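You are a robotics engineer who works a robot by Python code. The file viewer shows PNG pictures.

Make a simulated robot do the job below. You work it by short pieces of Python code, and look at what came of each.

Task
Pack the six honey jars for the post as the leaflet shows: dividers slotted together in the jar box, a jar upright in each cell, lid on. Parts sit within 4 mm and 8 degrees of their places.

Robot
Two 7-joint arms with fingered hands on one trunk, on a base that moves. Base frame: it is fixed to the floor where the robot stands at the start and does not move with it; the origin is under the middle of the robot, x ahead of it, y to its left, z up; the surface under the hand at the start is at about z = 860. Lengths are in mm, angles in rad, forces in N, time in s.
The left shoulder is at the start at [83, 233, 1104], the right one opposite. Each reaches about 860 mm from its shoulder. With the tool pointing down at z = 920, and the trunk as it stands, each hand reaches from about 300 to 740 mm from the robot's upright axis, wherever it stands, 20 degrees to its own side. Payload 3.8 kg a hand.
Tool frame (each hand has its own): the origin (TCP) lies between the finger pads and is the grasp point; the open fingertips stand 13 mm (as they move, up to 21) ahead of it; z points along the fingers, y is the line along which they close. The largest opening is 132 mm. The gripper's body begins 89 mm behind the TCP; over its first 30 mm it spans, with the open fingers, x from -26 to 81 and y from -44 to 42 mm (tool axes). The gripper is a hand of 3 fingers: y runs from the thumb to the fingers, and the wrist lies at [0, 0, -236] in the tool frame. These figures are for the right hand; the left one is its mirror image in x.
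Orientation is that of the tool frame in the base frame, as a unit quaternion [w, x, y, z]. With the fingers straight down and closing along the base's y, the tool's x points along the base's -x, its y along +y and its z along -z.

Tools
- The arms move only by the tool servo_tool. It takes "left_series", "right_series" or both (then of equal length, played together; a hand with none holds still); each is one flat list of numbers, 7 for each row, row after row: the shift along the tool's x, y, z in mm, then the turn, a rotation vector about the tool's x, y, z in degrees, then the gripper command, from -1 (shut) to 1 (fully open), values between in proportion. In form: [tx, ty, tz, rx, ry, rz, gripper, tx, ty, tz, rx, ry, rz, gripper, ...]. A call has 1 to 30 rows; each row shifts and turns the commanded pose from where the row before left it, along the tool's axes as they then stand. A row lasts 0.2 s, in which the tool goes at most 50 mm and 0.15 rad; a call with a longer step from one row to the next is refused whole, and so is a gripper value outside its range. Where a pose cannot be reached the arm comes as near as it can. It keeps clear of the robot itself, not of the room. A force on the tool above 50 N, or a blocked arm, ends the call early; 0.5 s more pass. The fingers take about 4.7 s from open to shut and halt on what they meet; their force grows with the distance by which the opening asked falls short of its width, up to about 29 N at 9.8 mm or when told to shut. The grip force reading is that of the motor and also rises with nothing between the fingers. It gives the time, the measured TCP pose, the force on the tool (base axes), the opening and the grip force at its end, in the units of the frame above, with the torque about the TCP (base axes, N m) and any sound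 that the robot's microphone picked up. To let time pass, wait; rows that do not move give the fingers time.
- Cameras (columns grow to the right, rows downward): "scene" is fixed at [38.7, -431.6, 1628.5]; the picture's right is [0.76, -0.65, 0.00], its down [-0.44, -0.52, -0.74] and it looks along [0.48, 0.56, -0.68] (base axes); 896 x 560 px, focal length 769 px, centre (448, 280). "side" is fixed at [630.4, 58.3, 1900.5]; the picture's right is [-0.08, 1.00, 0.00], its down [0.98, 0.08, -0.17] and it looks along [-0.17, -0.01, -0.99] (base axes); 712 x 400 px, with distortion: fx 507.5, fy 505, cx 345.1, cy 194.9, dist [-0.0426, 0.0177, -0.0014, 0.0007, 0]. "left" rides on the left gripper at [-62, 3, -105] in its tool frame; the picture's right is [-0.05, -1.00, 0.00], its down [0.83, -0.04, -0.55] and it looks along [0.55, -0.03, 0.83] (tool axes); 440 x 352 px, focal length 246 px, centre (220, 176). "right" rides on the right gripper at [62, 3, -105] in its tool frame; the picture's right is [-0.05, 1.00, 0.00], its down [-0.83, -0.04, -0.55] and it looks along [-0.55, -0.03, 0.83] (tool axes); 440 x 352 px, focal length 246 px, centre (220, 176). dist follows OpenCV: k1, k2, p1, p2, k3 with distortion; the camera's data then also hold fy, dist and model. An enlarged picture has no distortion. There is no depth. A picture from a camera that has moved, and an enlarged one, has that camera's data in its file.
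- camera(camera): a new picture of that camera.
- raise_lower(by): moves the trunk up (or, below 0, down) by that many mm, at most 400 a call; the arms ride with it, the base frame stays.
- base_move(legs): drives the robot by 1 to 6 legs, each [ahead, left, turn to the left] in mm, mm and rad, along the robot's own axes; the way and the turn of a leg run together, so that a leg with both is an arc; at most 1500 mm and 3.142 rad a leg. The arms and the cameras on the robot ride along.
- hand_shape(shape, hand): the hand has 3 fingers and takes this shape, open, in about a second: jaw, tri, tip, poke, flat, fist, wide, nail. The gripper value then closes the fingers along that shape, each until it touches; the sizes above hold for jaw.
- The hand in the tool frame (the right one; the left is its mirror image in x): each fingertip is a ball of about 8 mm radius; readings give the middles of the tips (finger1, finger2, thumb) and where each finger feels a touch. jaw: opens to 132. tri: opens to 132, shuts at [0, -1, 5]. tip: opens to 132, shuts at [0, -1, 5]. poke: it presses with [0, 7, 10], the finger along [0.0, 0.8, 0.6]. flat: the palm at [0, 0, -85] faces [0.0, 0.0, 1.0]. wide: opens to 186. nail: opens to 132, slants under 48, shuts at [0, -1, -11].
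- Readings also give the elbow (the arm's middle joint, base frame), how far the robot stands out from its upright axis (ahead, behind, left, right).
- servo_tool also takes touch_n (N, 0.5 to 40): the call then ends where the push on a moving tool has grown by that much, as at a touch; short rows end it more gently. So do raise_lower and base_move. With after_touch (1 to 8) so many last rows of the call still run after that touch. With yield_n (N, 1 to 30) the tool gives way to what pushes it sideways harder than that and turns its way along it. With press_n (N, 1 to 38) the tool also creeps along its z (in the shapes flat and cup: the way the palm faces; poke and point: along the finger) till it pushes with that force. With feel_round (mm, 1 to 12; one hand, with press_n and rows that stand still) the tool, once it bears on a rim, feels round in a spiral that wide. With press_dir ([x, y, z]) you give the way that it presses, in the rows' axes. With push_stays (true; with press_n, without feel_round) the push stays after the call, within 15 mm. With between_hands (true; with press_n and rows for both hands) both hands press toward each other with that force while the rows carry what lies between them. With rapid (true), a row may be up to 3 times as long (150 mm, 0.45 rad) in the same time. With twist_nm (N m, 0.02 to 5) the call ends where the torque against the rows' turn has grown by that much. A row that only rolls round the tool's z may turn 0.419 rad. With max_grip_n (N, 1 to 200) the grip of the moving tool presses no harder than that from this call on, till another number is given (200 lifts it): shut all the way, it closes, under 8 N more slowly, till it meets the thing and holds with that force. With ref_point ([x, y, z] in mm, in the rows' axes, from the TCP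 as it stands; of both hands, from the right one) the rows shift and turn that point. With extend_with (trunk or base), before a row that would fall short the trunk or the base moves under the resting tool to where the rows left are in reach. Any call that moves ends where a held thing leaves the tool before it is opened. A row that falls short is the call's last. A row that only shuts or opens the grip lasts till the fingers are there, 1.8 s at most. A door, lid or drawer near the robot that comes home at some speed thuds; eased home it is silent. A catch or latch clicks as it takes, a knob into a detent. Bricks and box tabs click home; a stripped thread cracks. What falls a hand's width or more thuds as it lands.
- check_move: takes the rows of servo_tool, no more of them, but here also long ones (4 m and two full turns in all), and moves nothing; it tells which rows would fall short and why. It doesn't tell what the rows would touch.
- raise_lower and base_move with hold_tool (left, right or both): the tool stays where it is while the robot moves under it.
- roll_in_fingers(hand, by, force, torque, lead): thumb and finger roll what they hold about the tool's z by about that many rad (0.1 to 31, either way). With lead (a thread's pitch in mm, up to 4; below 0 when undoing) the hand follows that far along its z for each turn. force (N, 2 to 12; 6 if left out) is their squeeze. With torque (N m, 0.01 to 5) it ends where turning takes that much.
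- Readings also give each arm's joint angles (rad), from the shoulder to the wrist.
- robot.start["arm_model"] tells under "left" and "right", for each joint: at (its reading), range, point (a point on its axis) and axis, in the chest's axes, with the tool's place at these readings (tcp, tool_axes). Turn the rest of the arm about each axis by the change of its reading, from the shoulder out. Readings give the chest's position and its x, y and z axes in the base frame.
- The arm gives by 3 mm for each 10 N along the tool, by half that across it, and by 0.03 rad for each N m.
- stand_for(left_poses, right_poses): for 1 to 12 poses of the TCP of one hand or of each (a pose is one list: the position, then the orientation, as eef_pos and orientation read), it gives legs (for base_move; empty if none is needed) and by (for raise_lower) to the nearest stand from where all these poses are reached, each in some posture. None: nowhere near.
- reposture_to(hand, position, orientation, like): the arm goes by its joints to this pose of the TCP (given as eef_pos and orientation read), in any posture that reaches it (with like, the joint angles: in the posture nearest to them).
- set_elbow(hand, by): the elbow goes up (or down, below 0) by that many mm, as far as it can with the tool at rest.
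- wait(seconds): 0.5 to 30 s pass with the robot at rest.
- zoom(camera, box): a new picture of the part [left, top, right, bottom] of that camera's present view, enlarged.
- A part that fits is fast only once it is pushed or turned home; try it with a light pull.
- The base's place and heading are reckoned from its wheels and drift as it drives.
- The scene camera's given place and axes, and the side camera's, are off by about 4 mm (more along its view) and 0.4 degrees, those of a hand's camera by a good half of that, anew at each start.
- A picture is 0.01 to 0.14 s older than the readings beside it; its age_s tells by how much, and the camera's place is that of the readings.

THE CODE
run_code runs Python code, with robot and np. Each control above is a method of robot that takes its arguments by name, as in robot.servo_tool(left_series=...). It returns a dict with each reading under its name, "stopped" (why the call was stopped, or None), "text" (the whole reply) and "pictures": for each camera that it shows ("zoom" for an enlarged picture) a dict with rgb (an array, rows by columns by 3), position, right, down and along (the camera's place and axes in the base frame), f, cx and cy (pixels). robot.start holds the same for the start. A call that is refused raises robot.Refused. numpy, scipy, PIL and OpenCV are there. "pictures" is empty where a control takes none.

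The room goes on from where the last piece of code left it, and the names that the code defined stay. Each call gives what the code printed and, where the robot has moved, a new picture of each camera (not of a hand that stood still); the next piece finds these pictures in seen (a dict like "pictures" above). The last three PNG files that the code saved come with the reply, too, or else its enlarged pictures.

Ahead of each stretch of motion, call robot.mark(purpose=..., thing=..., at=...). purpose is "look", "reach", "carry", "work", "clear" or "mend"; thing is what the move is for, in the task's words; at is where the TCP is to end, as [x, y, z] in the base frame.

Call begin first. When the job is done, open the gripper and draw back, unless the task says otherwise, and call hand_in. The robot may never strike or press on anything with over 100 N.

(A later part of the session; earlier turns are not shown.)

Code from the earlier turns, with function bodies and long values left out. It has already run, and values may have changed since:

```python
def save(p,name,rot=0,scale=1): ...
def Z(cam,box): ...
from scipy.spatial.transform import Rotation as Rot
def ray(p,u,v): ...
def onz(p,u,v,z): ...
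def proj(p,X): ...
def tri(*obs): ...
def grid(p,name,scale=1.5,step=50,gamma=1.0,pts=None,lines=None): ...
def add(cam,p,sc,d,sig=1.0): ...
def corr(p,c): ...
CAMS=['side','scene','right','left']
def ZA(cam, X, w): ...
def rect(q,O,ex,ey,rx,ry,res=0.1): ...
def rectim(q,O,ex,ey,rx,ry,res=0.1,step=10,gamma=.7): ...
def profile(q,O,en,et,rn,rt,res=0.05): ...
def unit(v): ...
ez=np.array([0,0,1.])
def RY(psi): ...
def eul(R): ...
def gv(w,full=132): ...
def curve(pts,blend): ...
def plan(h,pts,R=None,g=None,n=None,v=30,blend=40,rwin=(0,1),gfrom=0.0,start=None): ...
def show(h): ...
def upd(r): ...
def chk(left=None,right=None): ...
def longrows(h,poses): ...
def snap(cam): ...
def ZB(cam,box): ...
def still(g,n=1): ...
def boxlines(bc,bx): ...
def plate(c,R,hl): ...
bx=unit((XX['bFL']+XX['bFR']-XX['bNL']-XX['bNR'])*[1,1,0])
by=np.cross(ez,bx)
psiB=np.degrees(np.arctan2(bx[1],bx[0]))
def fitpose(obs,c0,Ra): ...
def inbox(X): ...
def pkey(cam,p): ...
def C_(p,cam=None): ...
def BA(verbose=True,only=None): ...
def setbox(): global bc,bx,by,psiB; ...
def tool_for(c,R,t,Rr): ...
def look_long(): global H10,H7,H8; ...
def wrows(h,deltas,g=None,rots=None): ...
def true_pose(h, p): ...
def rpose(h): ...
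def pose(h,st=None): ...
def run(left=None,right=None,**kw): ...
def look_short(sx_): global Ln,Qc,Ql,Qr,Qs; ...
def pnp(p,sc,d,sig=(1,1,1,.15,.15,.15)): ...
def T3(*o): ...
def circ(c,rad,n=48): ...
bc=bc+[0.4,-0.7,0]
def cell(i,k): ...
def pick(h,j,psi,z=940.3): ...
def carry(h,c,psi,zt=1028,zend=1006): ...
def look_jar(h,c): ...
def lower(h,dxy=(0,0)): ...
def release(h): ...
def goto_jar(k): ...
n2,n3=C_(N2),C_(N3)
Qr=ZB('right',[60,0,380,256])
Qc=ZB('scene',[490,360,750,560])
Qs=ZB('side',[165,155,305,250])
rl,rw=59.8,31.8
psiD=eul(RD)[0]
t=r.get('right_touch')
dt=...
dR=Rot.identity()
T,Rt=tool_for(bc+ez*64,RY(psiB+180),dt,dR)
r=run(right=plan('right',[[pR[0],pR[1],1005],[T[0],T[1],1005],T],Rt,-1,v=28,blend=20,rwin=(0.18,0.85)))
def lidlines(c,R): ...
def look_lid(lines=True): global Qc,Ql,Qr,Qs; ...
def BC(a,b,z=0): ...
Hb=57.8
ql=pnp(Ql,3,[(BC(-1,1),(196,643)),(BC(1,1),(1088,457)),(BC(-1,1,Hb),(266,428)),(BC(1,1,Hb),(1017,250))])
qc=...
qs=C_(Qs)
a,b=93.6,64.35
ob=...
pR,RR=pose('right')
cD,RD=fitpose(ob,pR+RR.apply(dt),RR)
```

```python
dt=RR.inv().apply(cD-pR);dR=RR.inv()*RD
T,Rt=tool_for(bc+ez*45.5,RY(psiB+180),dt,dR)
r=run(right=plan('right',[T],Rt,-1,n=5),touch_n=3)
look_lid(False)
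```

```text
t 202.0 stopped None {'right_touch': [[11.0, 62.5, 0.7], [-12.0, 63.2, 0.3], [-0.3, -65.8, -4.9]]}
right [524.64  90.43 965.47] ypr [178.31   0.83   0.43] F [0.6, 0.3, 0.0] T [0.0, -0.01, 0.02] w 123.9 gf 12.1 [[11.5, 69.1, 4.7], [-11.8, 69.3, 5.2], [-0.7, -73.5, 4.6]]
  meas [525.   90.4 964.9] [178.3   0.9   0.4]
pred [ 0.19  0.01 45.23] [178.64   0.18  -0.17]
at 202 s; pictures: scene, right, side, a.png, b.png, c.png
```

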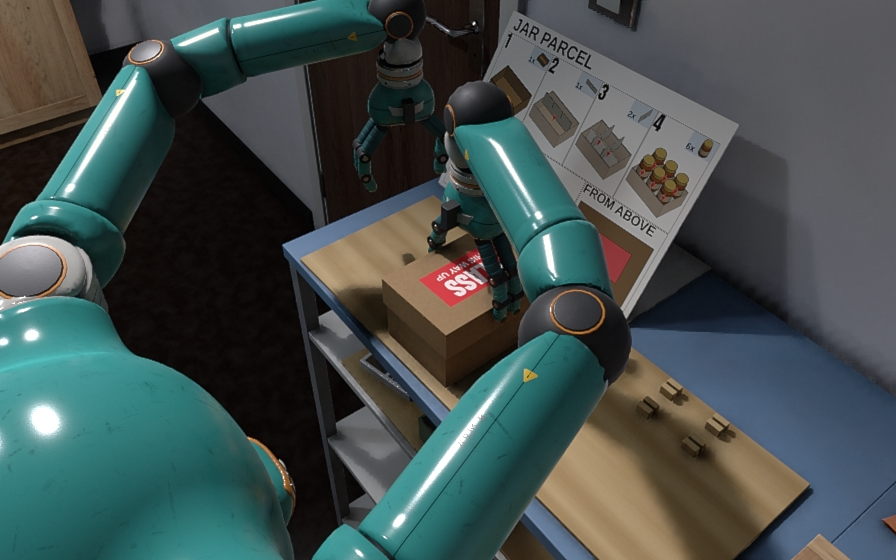

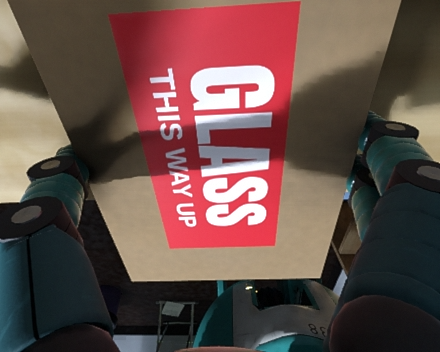

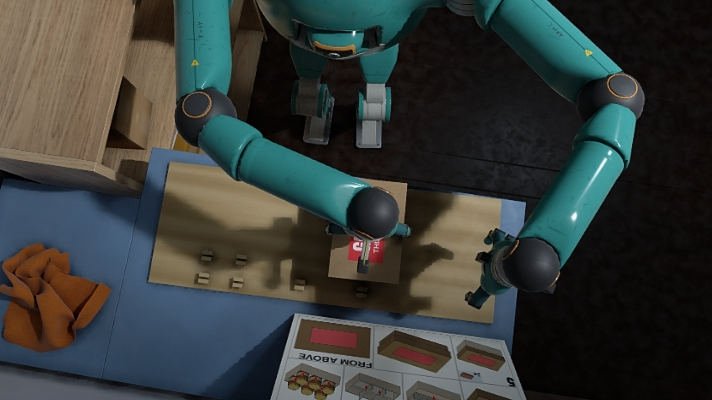

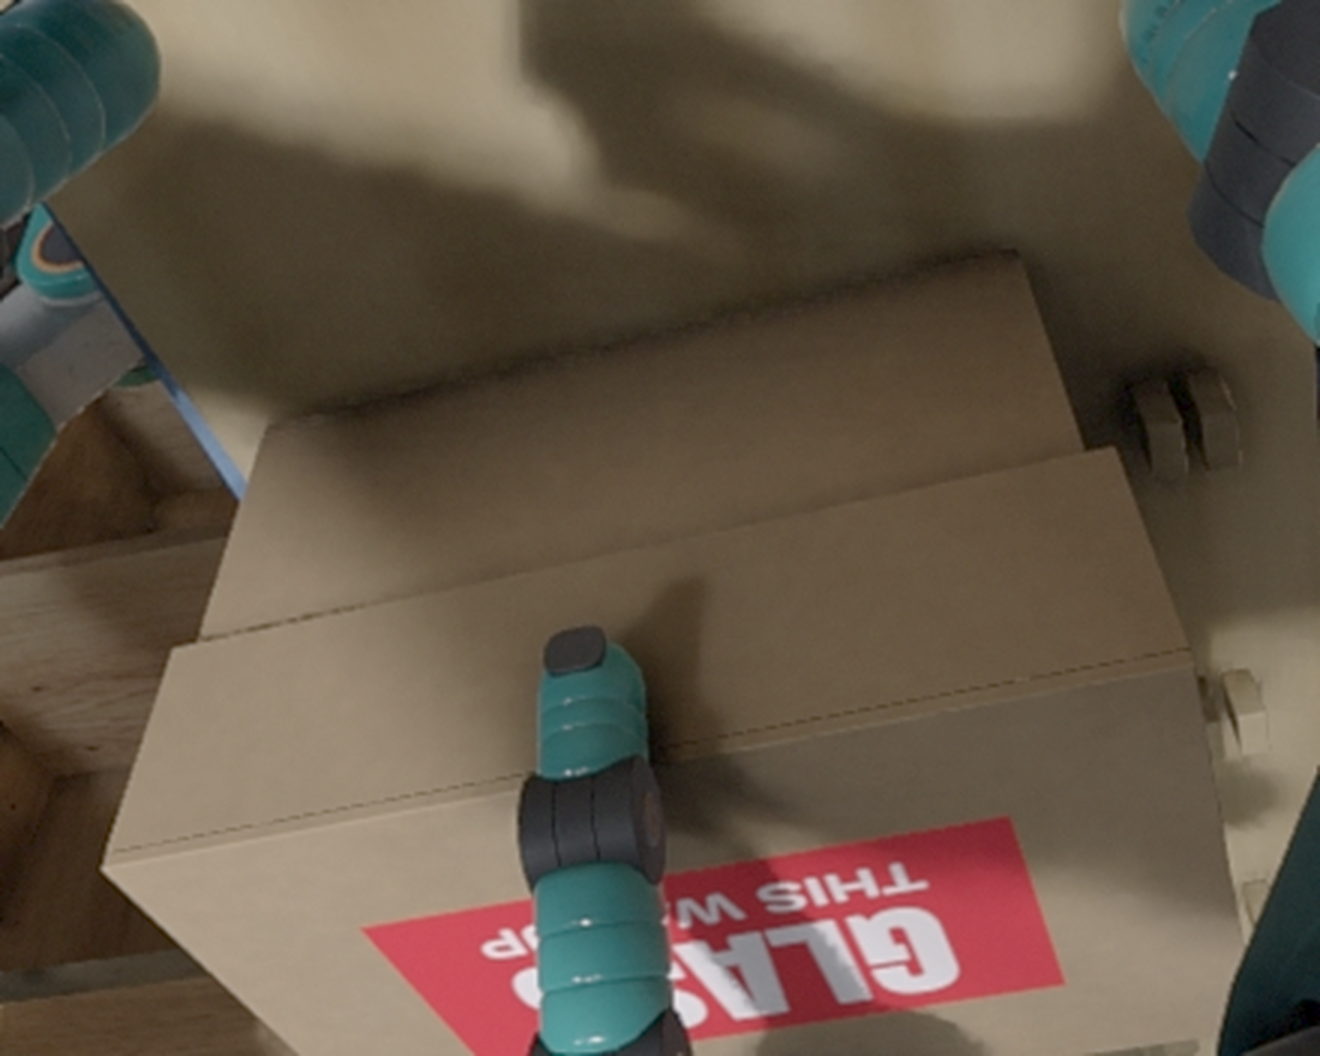

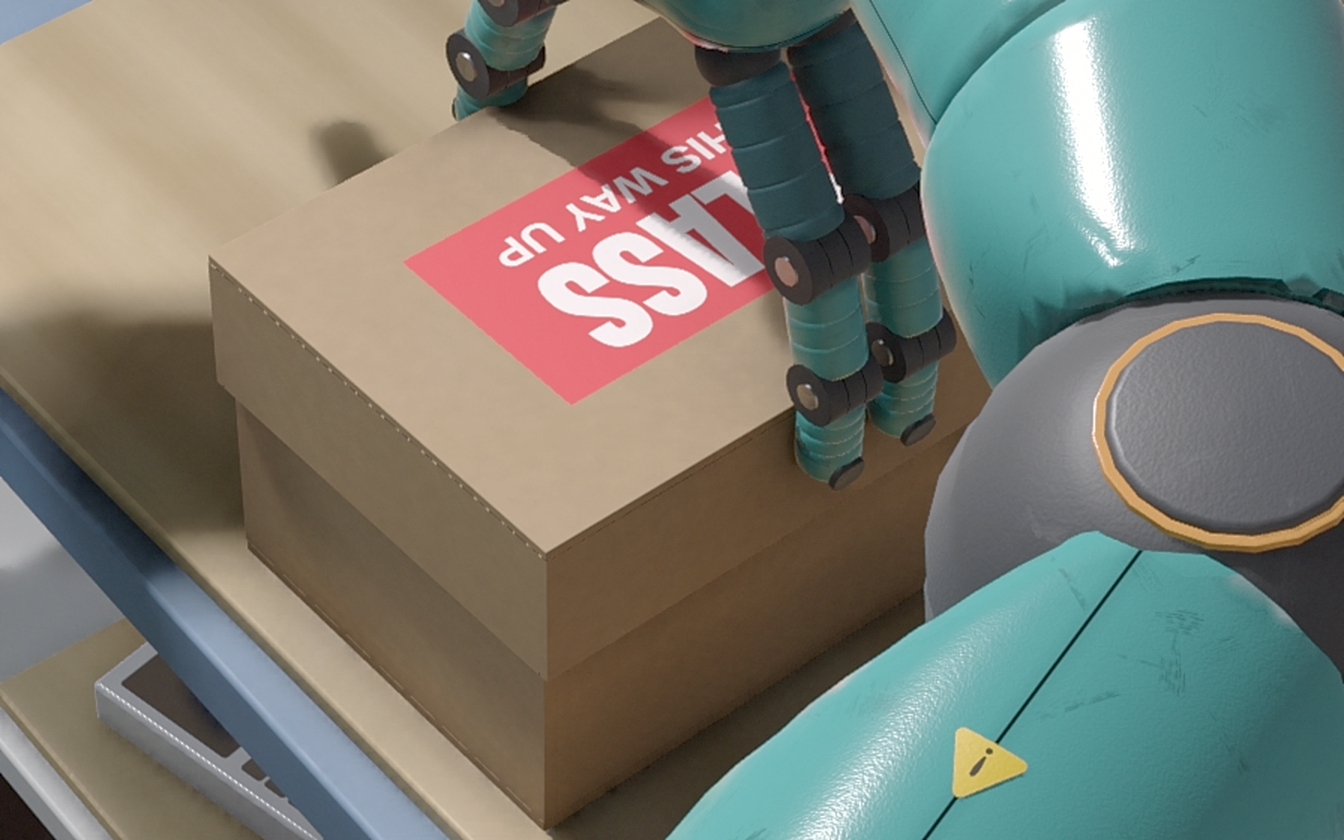

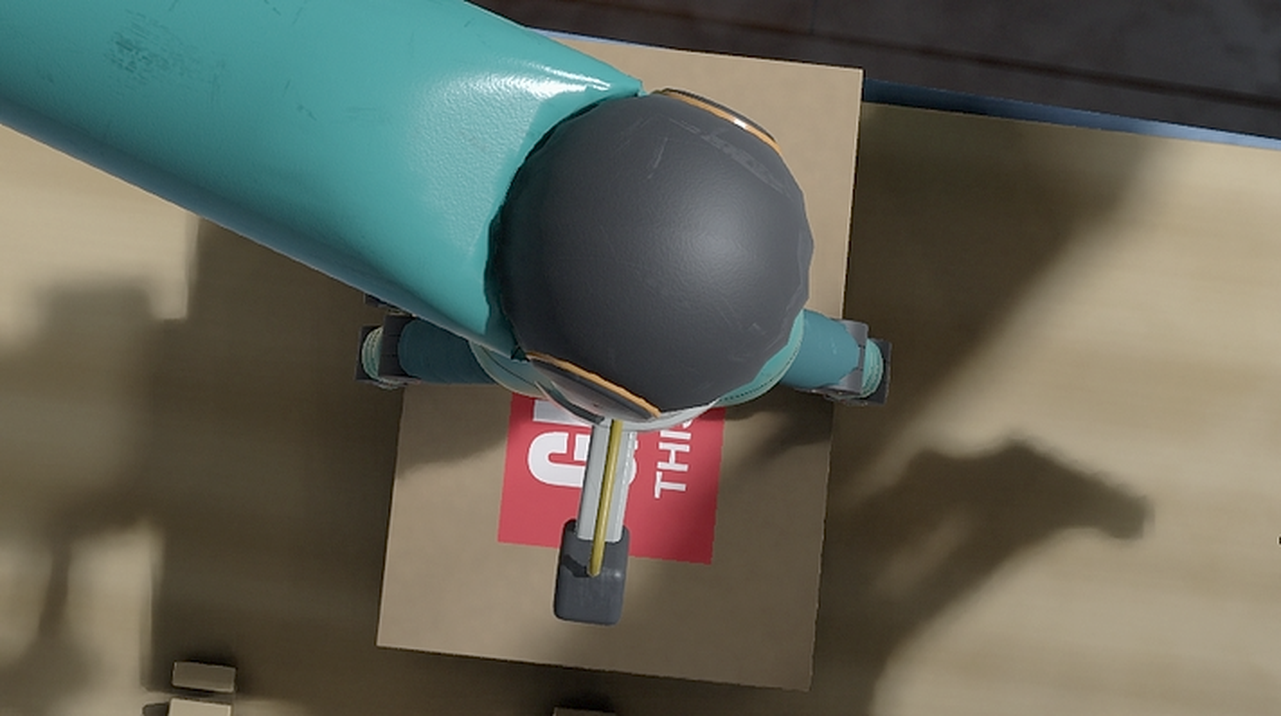

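```python
ob=[(ql,3,(-a,-b,42),(173,648)),(ql,3,(a,-b,42),(1113,446)),(ql,3,(-a,-b,0),(102,867)),(ql,3,(a,-b,0),(1195,666)),(ql,3,(-rl,-rw,0),(361,928)),(ql,3,(rl,-rw,0),(1009,815)),(ql,3,(rl,rw,0),(1064,984)),
(qc,1.5,(-a,-b,0),(208,256)),(qc,1.5,(-a,-b,42),(218,380)),(qc,1.5,(-a,b,0),(547,553)),(qc,1.5,(-a,b,42),(548,682)),(qc,1.5,(-rl,-rw,0),(403,262)),(qc,1.5,(-rl,rw,0),(571,405)),
(qs,1.8,(-a,-b,0),(863,70)),(qs,1.8,(a,-b,0),(811,690)),(qs,1.8,(a,b,0),(377,645)),(qs,1.8,(rl,rw,0),(498,541)),(qs,1.8,(rl,-rw,0),(712,564))]
pR,RR=pose('right')
cD,RD=fitpose(ob,pR+RR.apply(dt),RR*dR)
with np.printoptions(precision=2): print(psiB+180,inbox(cD),eul(RD),'\n',inbox(cD+RD.apply([[a,b,42],[a,-b,42],[-a,-b,42],[-a,b,42]])))
```

```text
res [-0.   0.6  0.3  0.8 -0.2 -0.1 -0.2 -0.2 -0.6 -0.6 -0.1 -0.2  0.3  0.1  0.2 -0.5  0.3 -0.1  0.1  0.1  0.  -0.5 -0.1  0.5  0.1  0.5  0.1  0.1  0.   0.   0.1
 -0.2  0.2  0.1 -0.1 -0.1]
178.7010212267876 [ 1.11 -0.51 44.95] [178.62   0.32  -0.54] 
 [[ 94.39 -65.4    3.06]
 [ 94.57  63.3    1.82]
 [-92.63  63.56   2.84]
 [-92.8  -65.13   4.07]]
at 202 s; pictures: none, as the robot has not moved
```

```python
dt=RR.inv().apply(cD-pR);dR=RR.inv()*RD
ds=[[-0.85,0.6,-0.3],[0,0,-0.5]]+[[0,0,-1]]*7
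r=run(right=wrows('right',ds,rots=[[0.35,-0.15,0]]+[[0,0,0]]*8),touch_n=3)
look_lid(True)
```

```text
t 204.1 stopped None {'right_touch': [[11.6, 62.3, 1.0], [-12.1, 63.0, 0.6], [0.3, -66.0, -6.0]]}
right [523.75  91.46 957.27] ypr [178.13   0.68   0.72] F [-0.4, 0.0, -0.8] T [-0.01, 0.0, 0.01] w 123.9 gf 11.9 [[11.5, 69.1, 4.7], [-11.8, 69.3, 5.2], [-0.7, -73.5, 4.6]]
  meas [523.7  92.4 956.4] [178.    0.7   0.7]
pred [ 0.18  0.44 36.77] [178.44   0.17  -0.25]
at 204 s; pictures: scene, right, side, a.png, b.png, c.png
```

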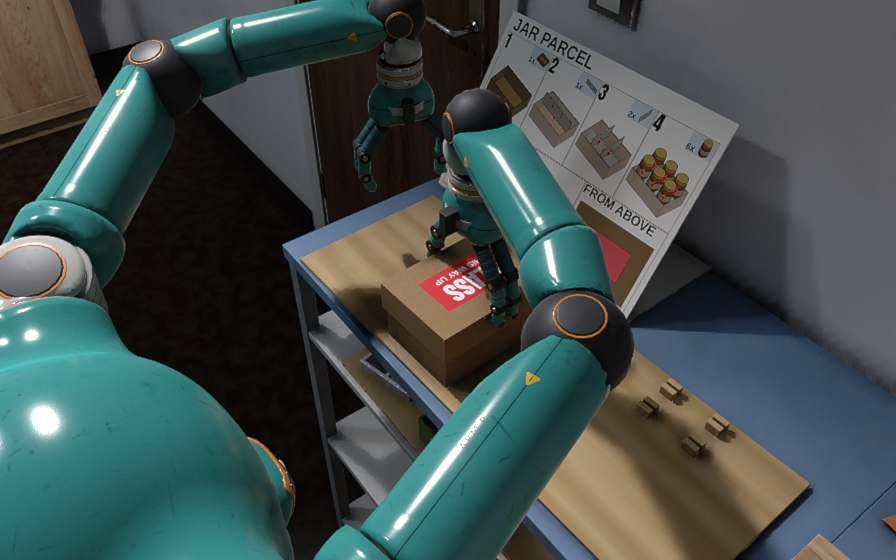

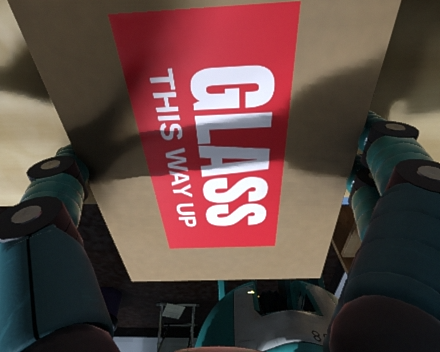

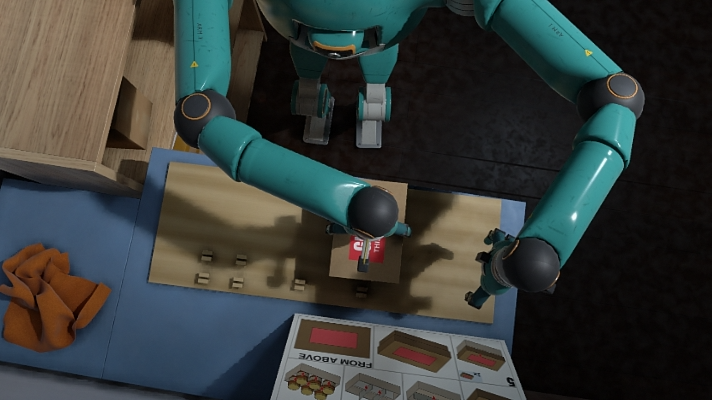

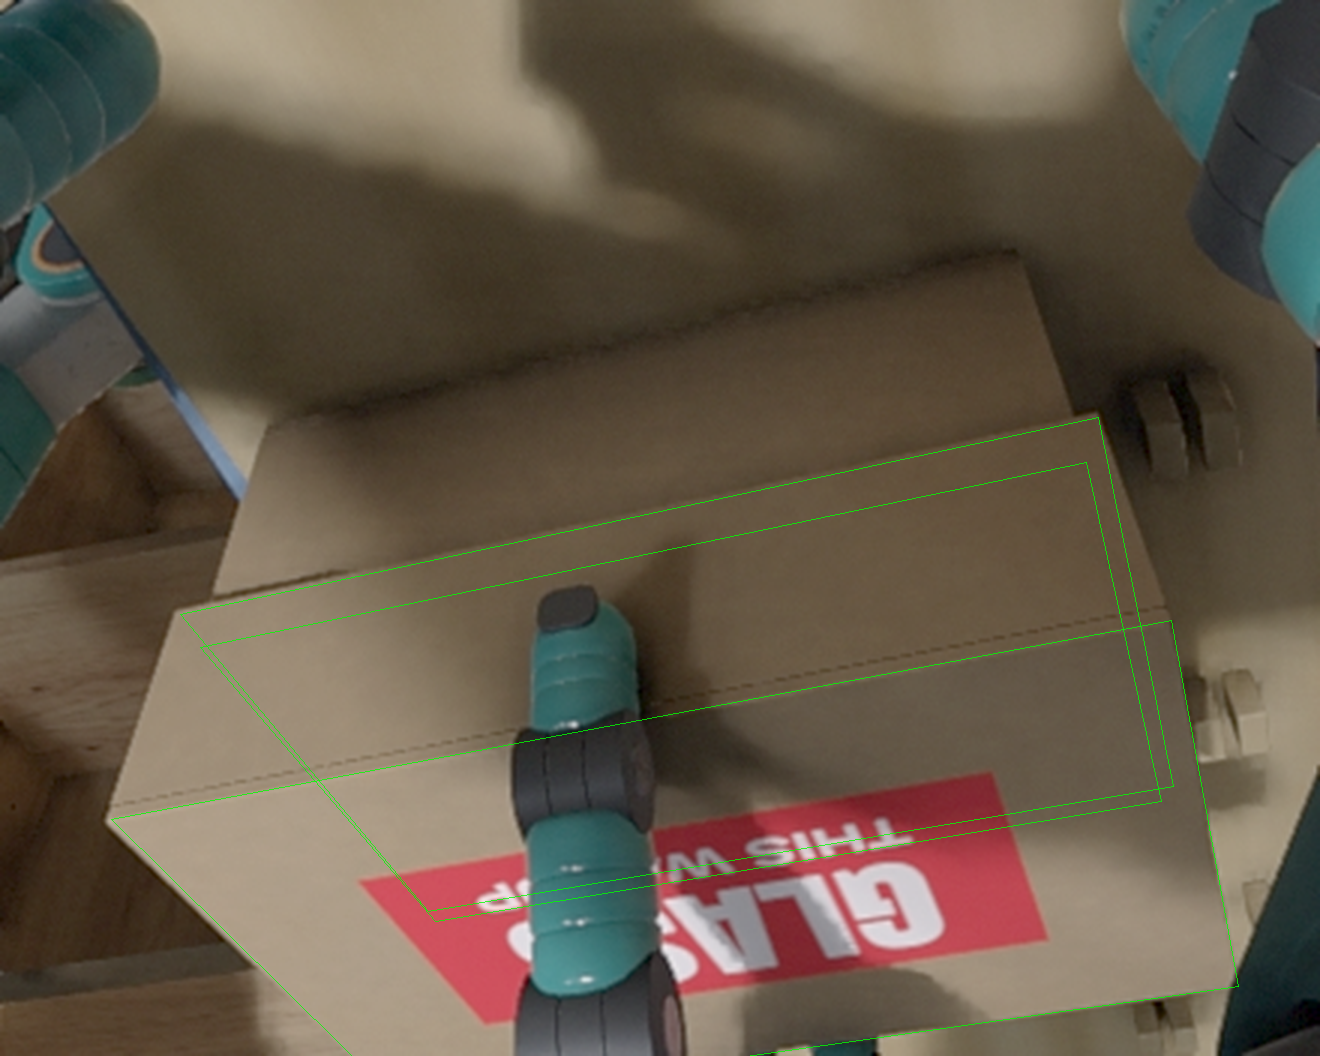

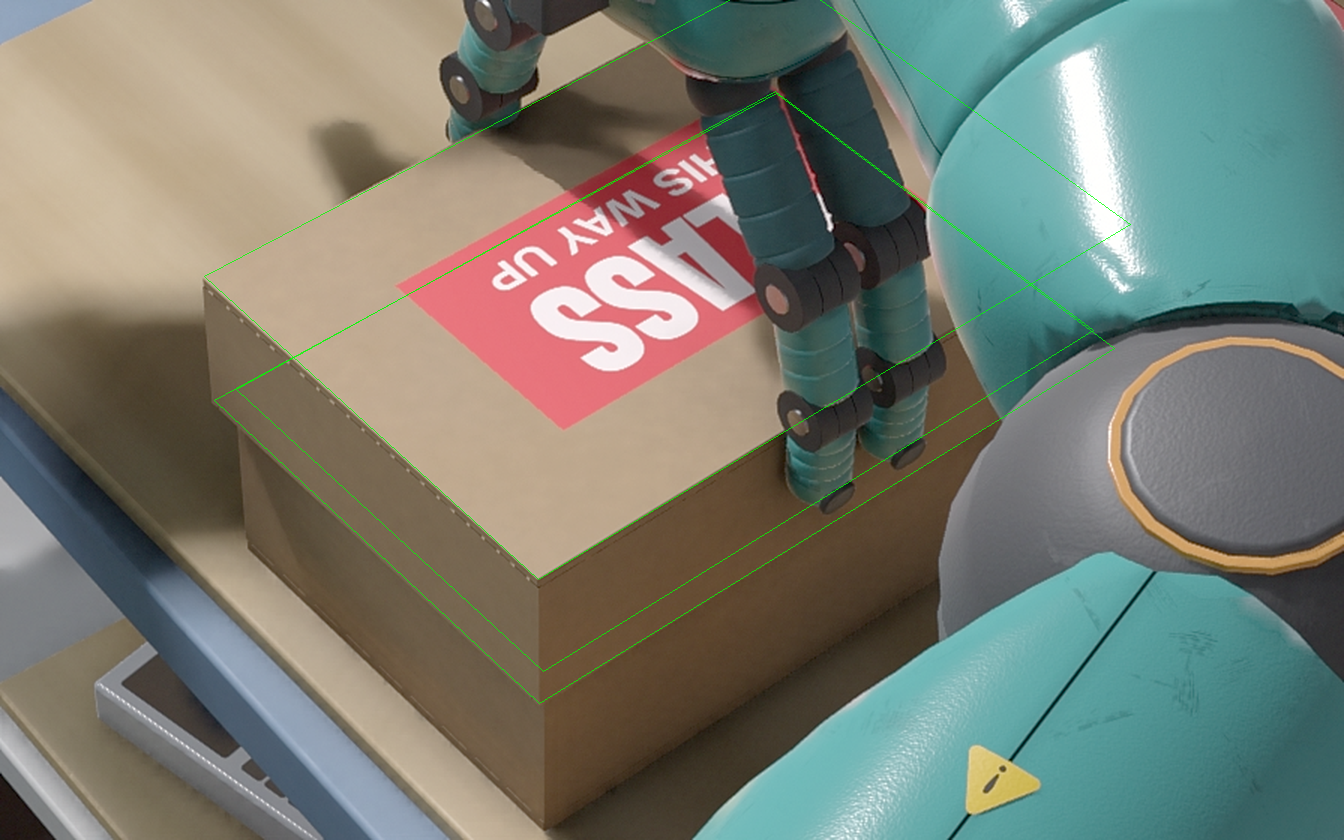

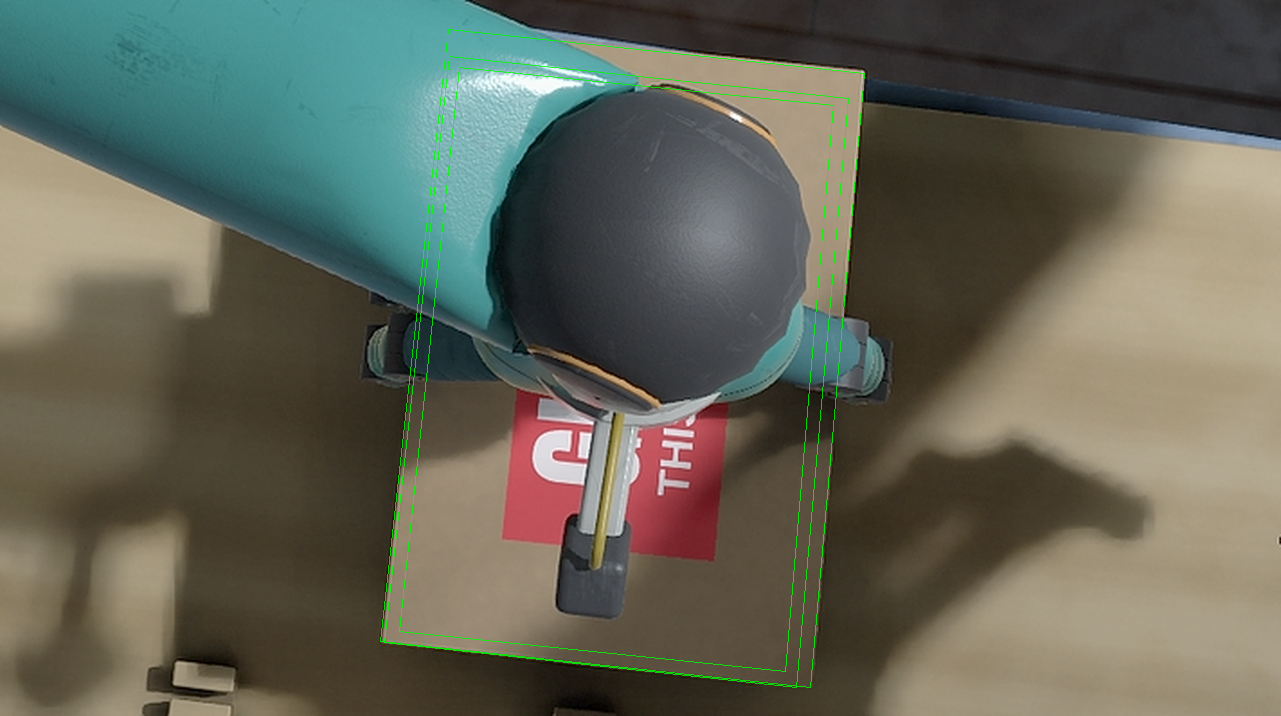

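```python
print(pose('right'))
import inspect
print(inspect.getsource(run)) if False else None
look_lid()
```

```text
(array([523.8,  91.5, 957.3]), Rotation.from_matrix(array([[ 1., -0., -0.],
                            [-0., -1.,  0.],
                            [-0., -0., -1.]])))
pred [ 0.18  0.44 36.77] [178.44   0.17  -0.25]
at 204 s; pictures: a.png, b.png, c.png
```

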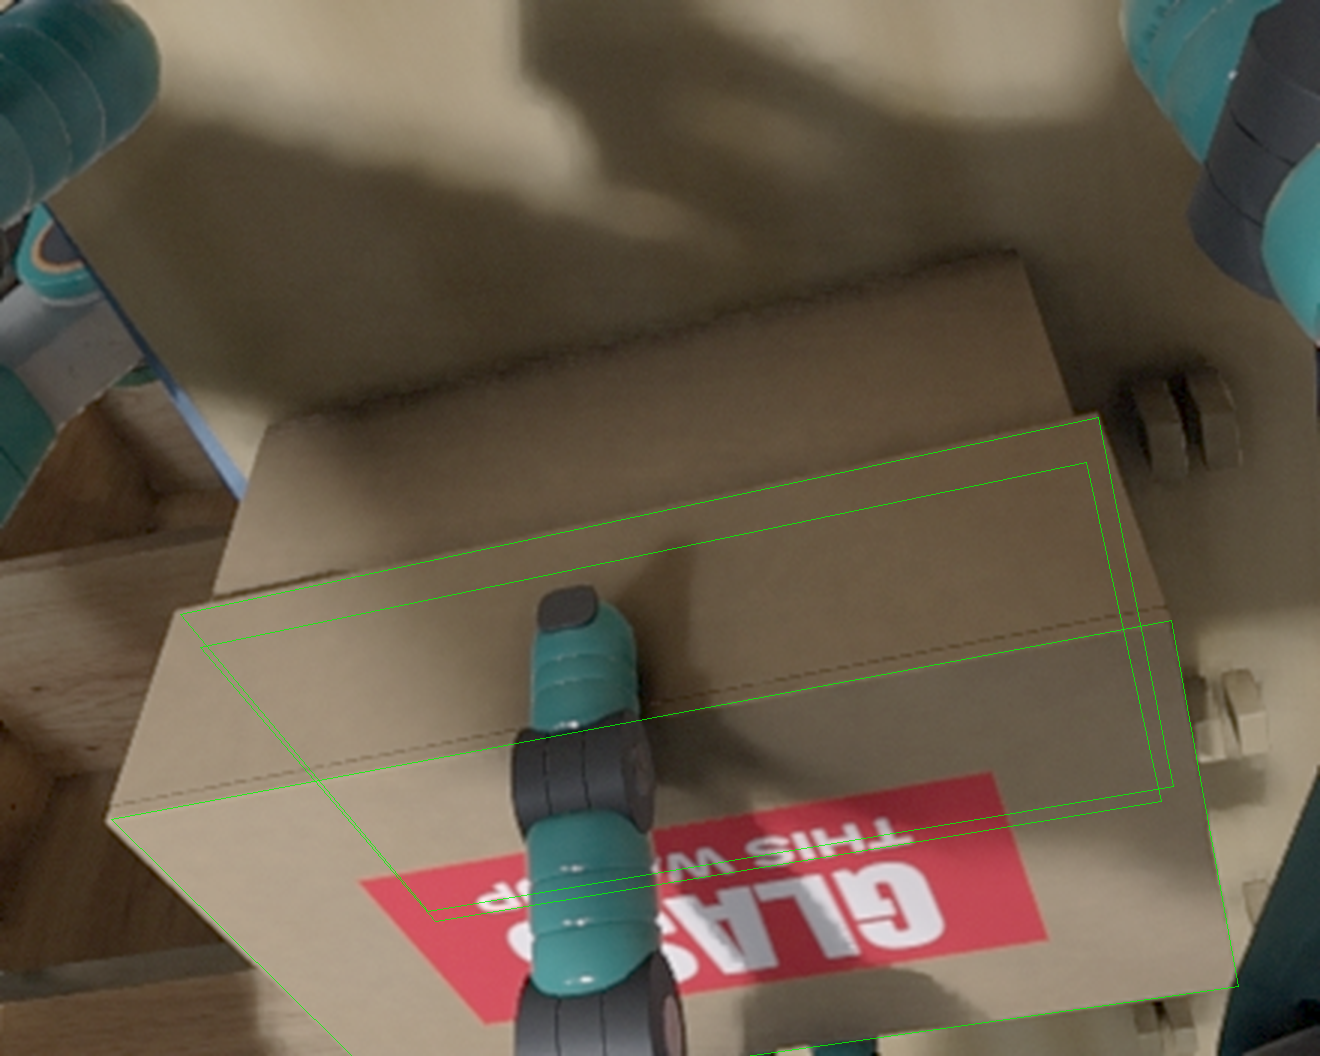

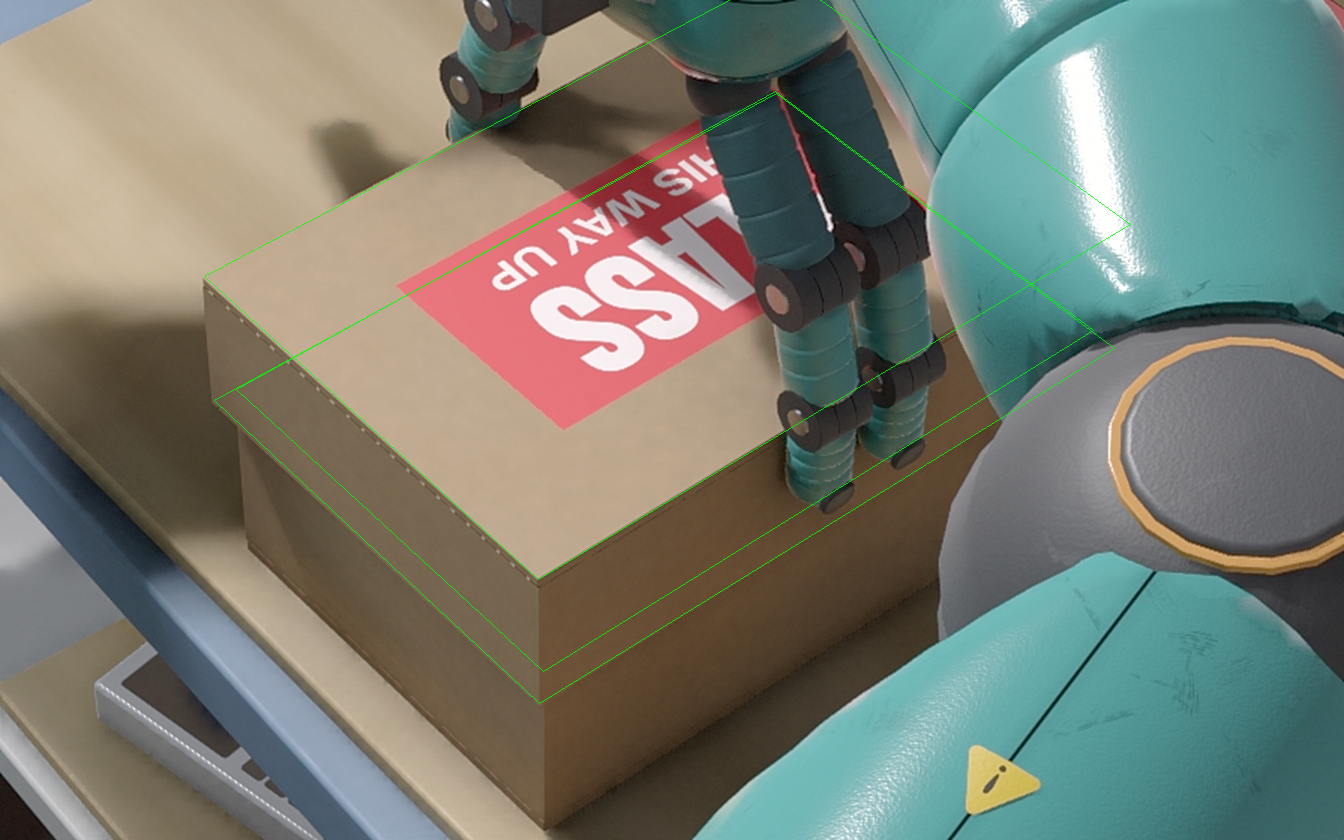

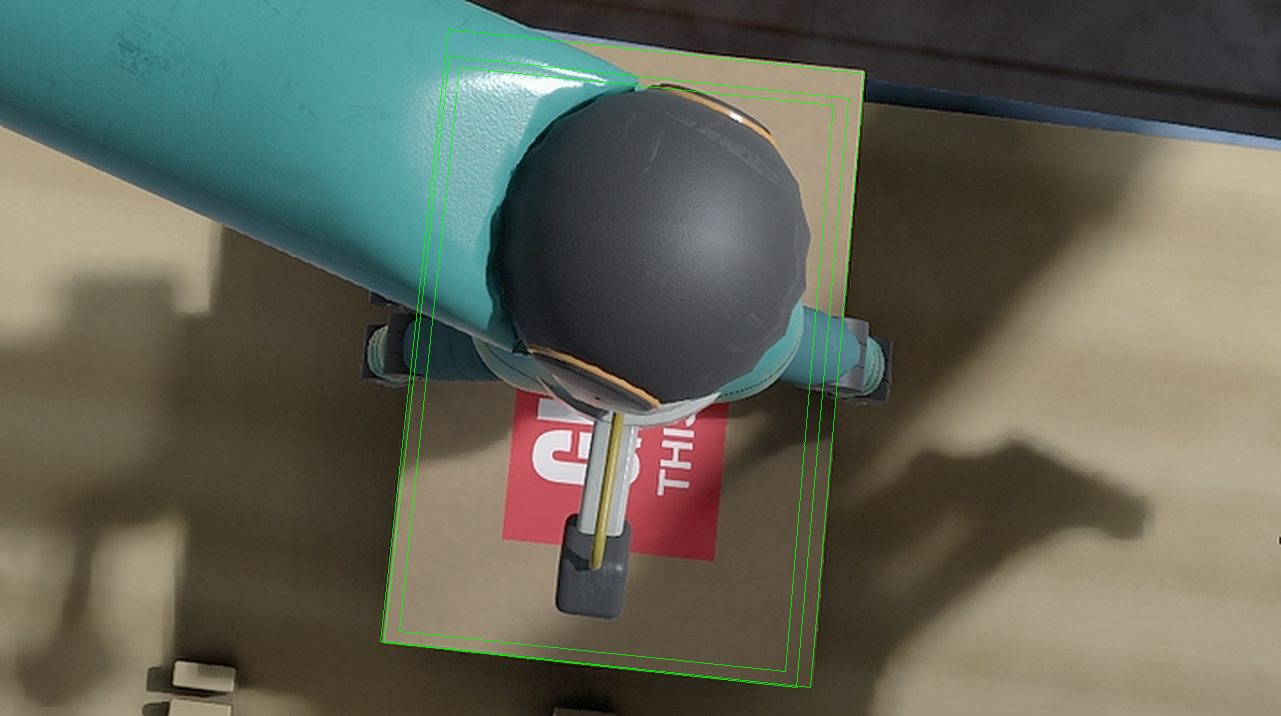

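```python
robot.mark(purpose='work',thing='lid',at=[523.8,91.5,940.0])
rows=wrows('right',[[0,0,-4]]*3+[[0,0,-2]]+[[0,0,-1]]*9)
r=run(right=rows,touch_n=6)
print(r['text'] if isinstance(r,dict) else r)
look_lid()
```

```text
t 207.0 stopped stopped in row 12 (right hand): the force on the tool changed by as much as was asked; the commanded pose now lies on the row's line, as far along as the tool got {'right_touch': [[11.2, 62.8, 1.5], [-12.0, 63.5, -0.7], [-0.3, -65.2, -5.7]]}
  dead-reckoned [523.8  91.5 934.3] measured [523.8  92.4 940.3]
right [523.78  91.73 940.25] ypr [178.28   0.56   0.93] F [-0.6, 0.0, 2.3] T [0.05, 0.0, 0.01] w 123.7 gf 11.6 [[11.5, 69.1, 4.7], [-11.8, 69.3, 5.2], [-0.7, -73.5, 4.6]]
  meas [523.8  92.4 940.3] [178.3   0.6   0.9]
time: 207.0
left_eef_pos: [584.8, 301.0, 989.0]
left_orientation: [-0.001, -0.558, 0.83, -0.001]
left_force: [0.7, 0.6, 0.4]
left_torque: [0.03, -0.01, 0.01]
left_grip_width: 87.6
left_gripper_force: 0.0
left_shape: jaw
left_fingertips: [[-11.8, 52.8, 5.5], [12.5, 53.0, 5.5], [-0.1, -53.3, 4.6]]
left_joint angles: [2.011, 1.239, -1.271, 1.346, -1.389, 1.737, 0.197]
left_elbow: [325.3, 438.2, 1170.0]
right_eef_pos: [524.4, 91.8, 940.6]
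right_orientation: [-0.008, 1.0, -0.015, -0.005]
right_force: [-0.6, 0.0, 2.3]
right_torque: [0.05, 0.0, 0.01]
right_grip_width: 123.7
right_gripper_force: 11.6
right_shape: wide
right_fingertips: [[11.5, 69.1, 4.7], [-11.8, 69.3, 5.2], [-0.7, -73.5, 4.6]]
right_touch: [[11.2, 62.8, 1.5], [-12.0, 63.5, -0.7], [-0.3, -65.2, -5.7]]
right_joint angles: [2.133, 0.389, -1.26, 1.15, -1.459, 1.656, -0.307]
right_elbow: [401.1, -182.0, 1141.5]
right joints allow a turn about the tool's z of: [3.316, -2.618]
trunk travel left (down, up): [-391.0, 91.0]
robot x, y, heading: [-1.8, 2.0, 0.0]
stands out: [661.0, 280.0, 505.0, 304.0]
chest position: [36.6, -0.1, 1090.4]
chest axes: [[0.9061, 0.0, -0.423], [0.0, 1.0, 0.0001], [0.423, -0.0001, 0.9061]]
stopped in row 12 (right hand): the force on the tool changed by as much as was asked; the commanded pose now lies on the row's line, as far along as the tool got
pred [ 0.19  0.7  19.76] [178.59   0.05  -0.05]
at 207 s; pictures: scene, right, side, a.png, b.png, c.png
```

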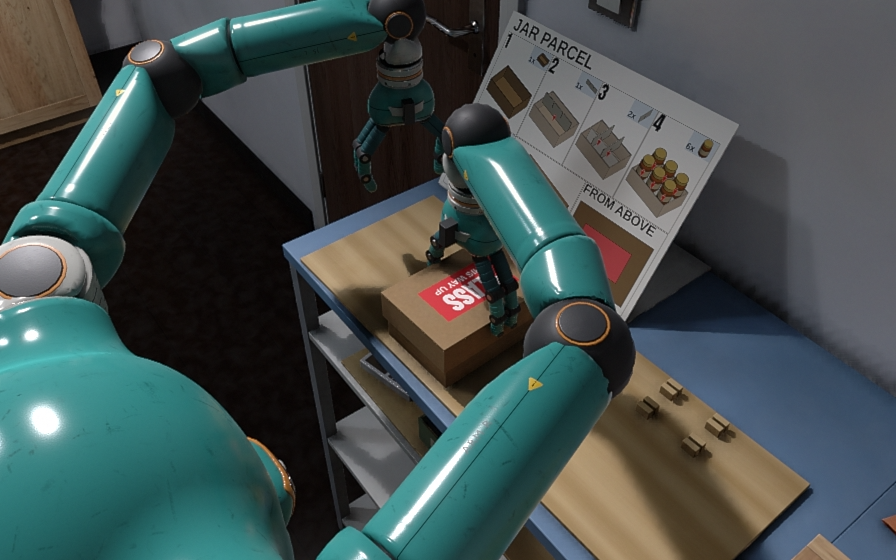

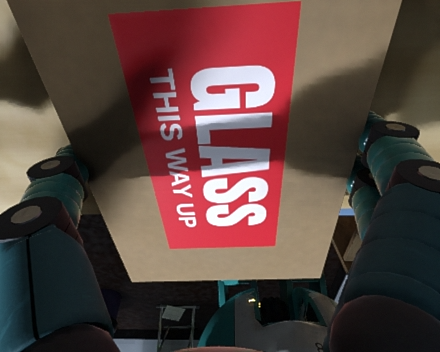

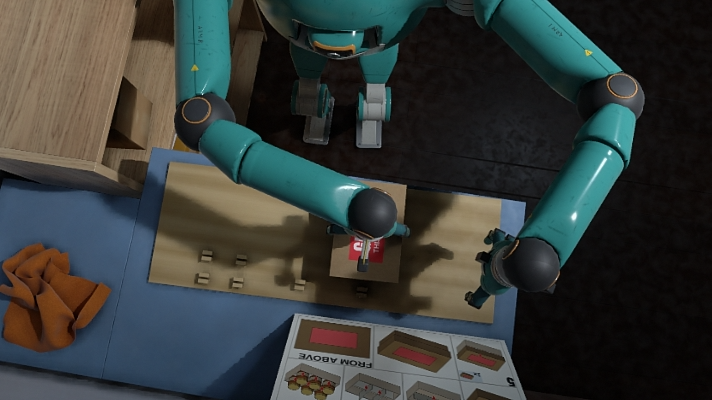

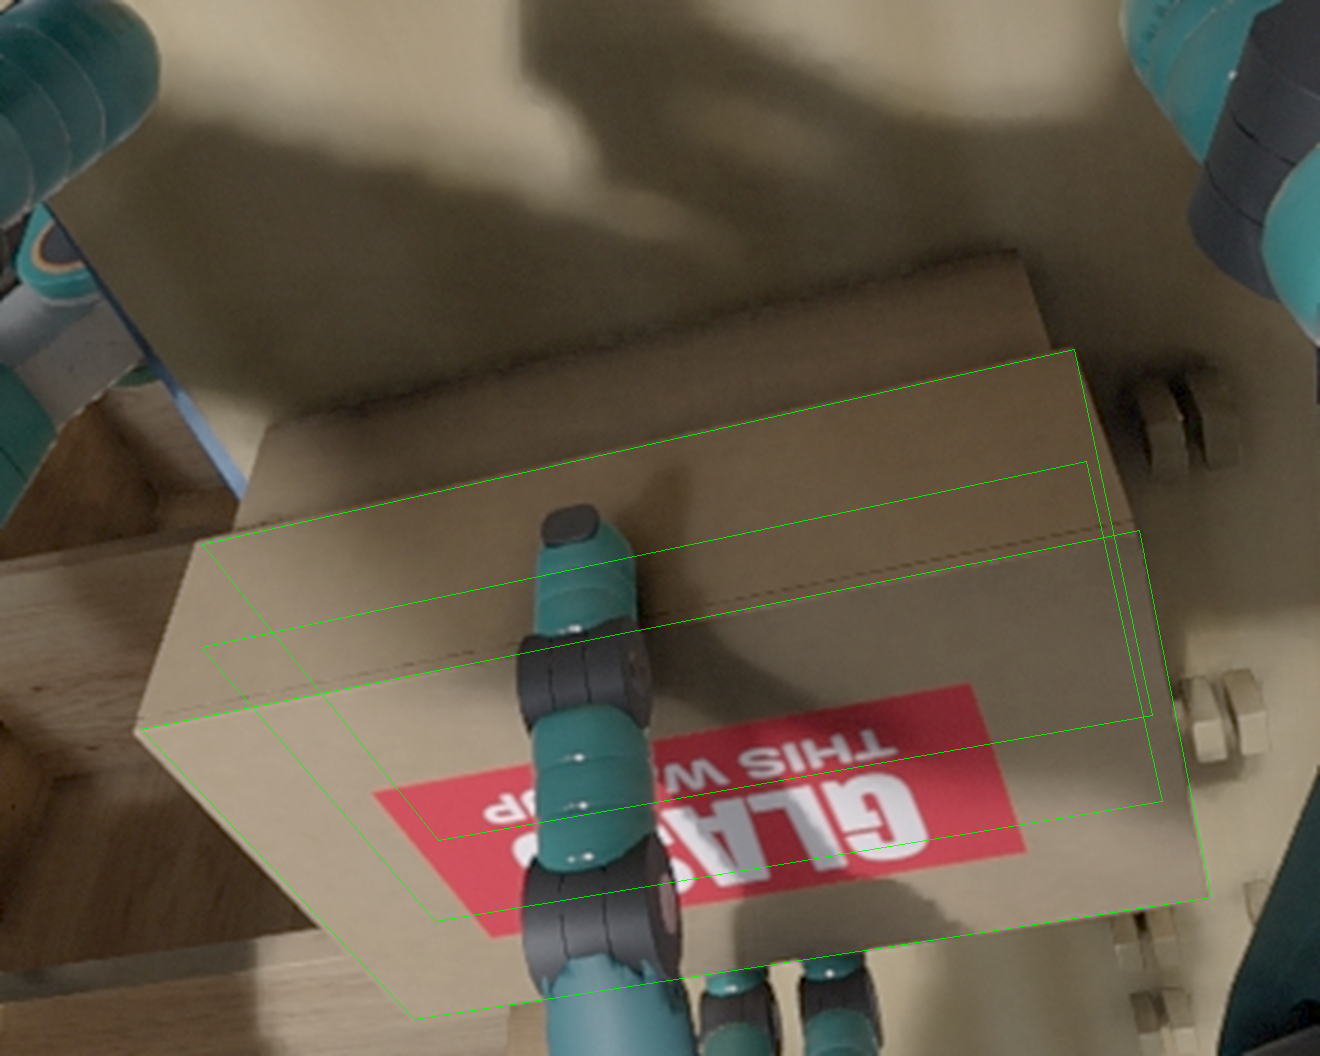

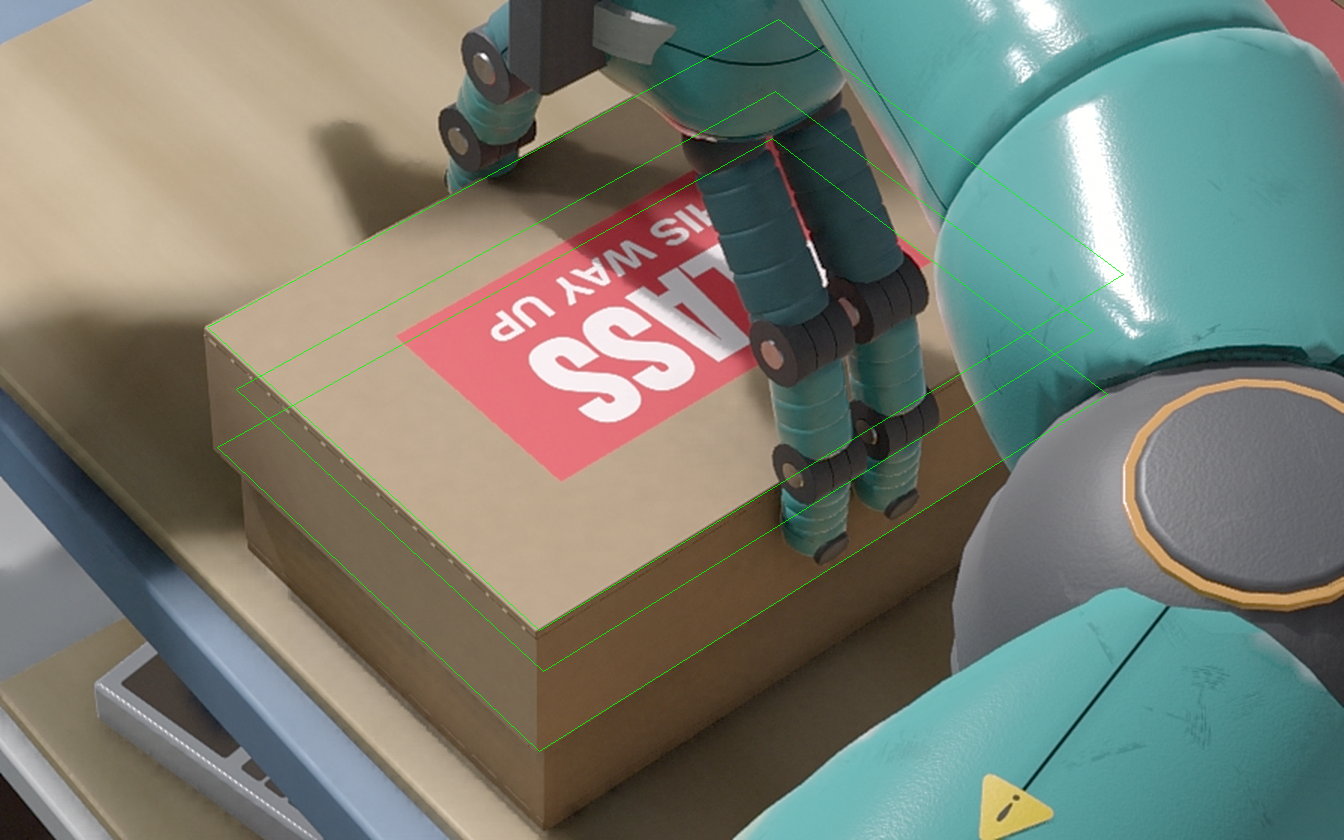

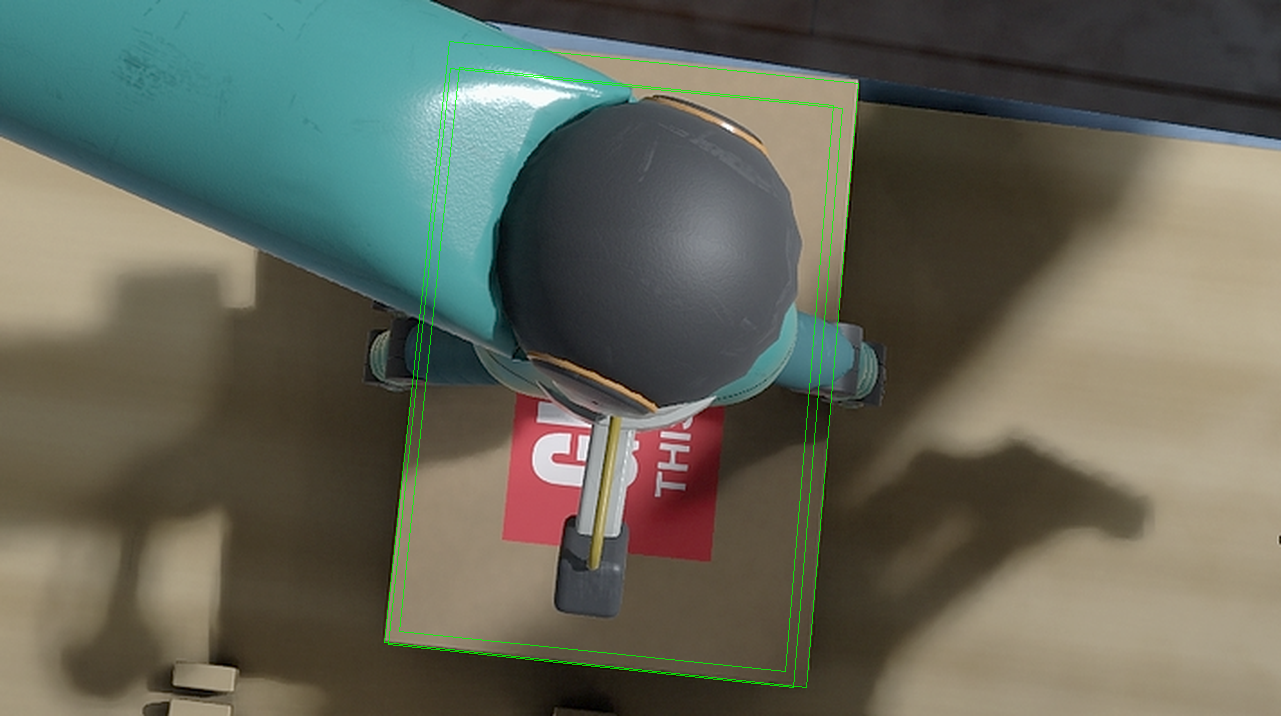

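```python
robot.mark(purpose='work',thing='lid',at=[523.8,91.7,939.5])
r=robot.servo_tool(right_series=[0,0,0,0,0,0,-1]*6,press_n=8)
print(r['text'])
```

```text
time: 208.3
left_eef_pos: [584.2, 299.8, 989.7]
left_orientation: [-0.001, -0.558, 0.83, -0.001]
left_force: [-0.9, 0.0, 0.4]
left_mean force: [0.07, 0.34, -0.06]
left_torque: [-0.02, 0.01, -0.01]
left_grip_width: 87.6
left_gripper_force: 0.0
left_shape: jaw
left_fingertips: [[-11.8, 52.8, 5.5], [12.5, 53.0, 5.5], [-0.1, -53.3, 4.6]]
left_joint angles: [2.011, 1.239, -1.271, 1.346, -1.389, 1.737, 0.197]
left_elbow: [325.3, 438.2, 1170.0]
right_eef_pos: [524.3, 90.3, 938.5]
right_orientation: [-0.007, 1.0, -0.015, -0.005]
right_force: [0.9, 0.0, 8.3]
right_mean force: [0.49, -0.26, 6.35]
right_torque: [-0.13, 0.06, -0.02]
right_grip_width: 124.0
right_gripper_force: 12.1
right_shape: wide
right_fingertips: [[11.5, 69.1, 4.7], [-11.3, 69.1, 5.3], [0.1, -73.7, 4.2]]
right_touch: [[11.3, 62.6, 1.0], [-11.2, 62.8, -0.1], [0.2, -65.9, -6.8]]
right_joint angles: [2.133, 0.387, -1.262, 1.148, -1.461, 1.656, -0.307]
right_elbow: [401.1, -182.0, 1141.5]
right joints allow a turn about the tool's z of: [3.316, -2.618]
trunk travel left (down, up): [-391.0, 91.0]
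robot x, y, heading: [-1.8, 2.0, 0.0]
stands out: [660.0, 280.0, 505.0, 304.0]
chest position: [35.8, 0.2, 1089.7]
chest axes: [[0.9063, 0.0, -0.4226], [0.0, 1.0, 0.0001], [0.4226, -0.0001, 0.9063]]
at 208 s; pictures: scene, side
```

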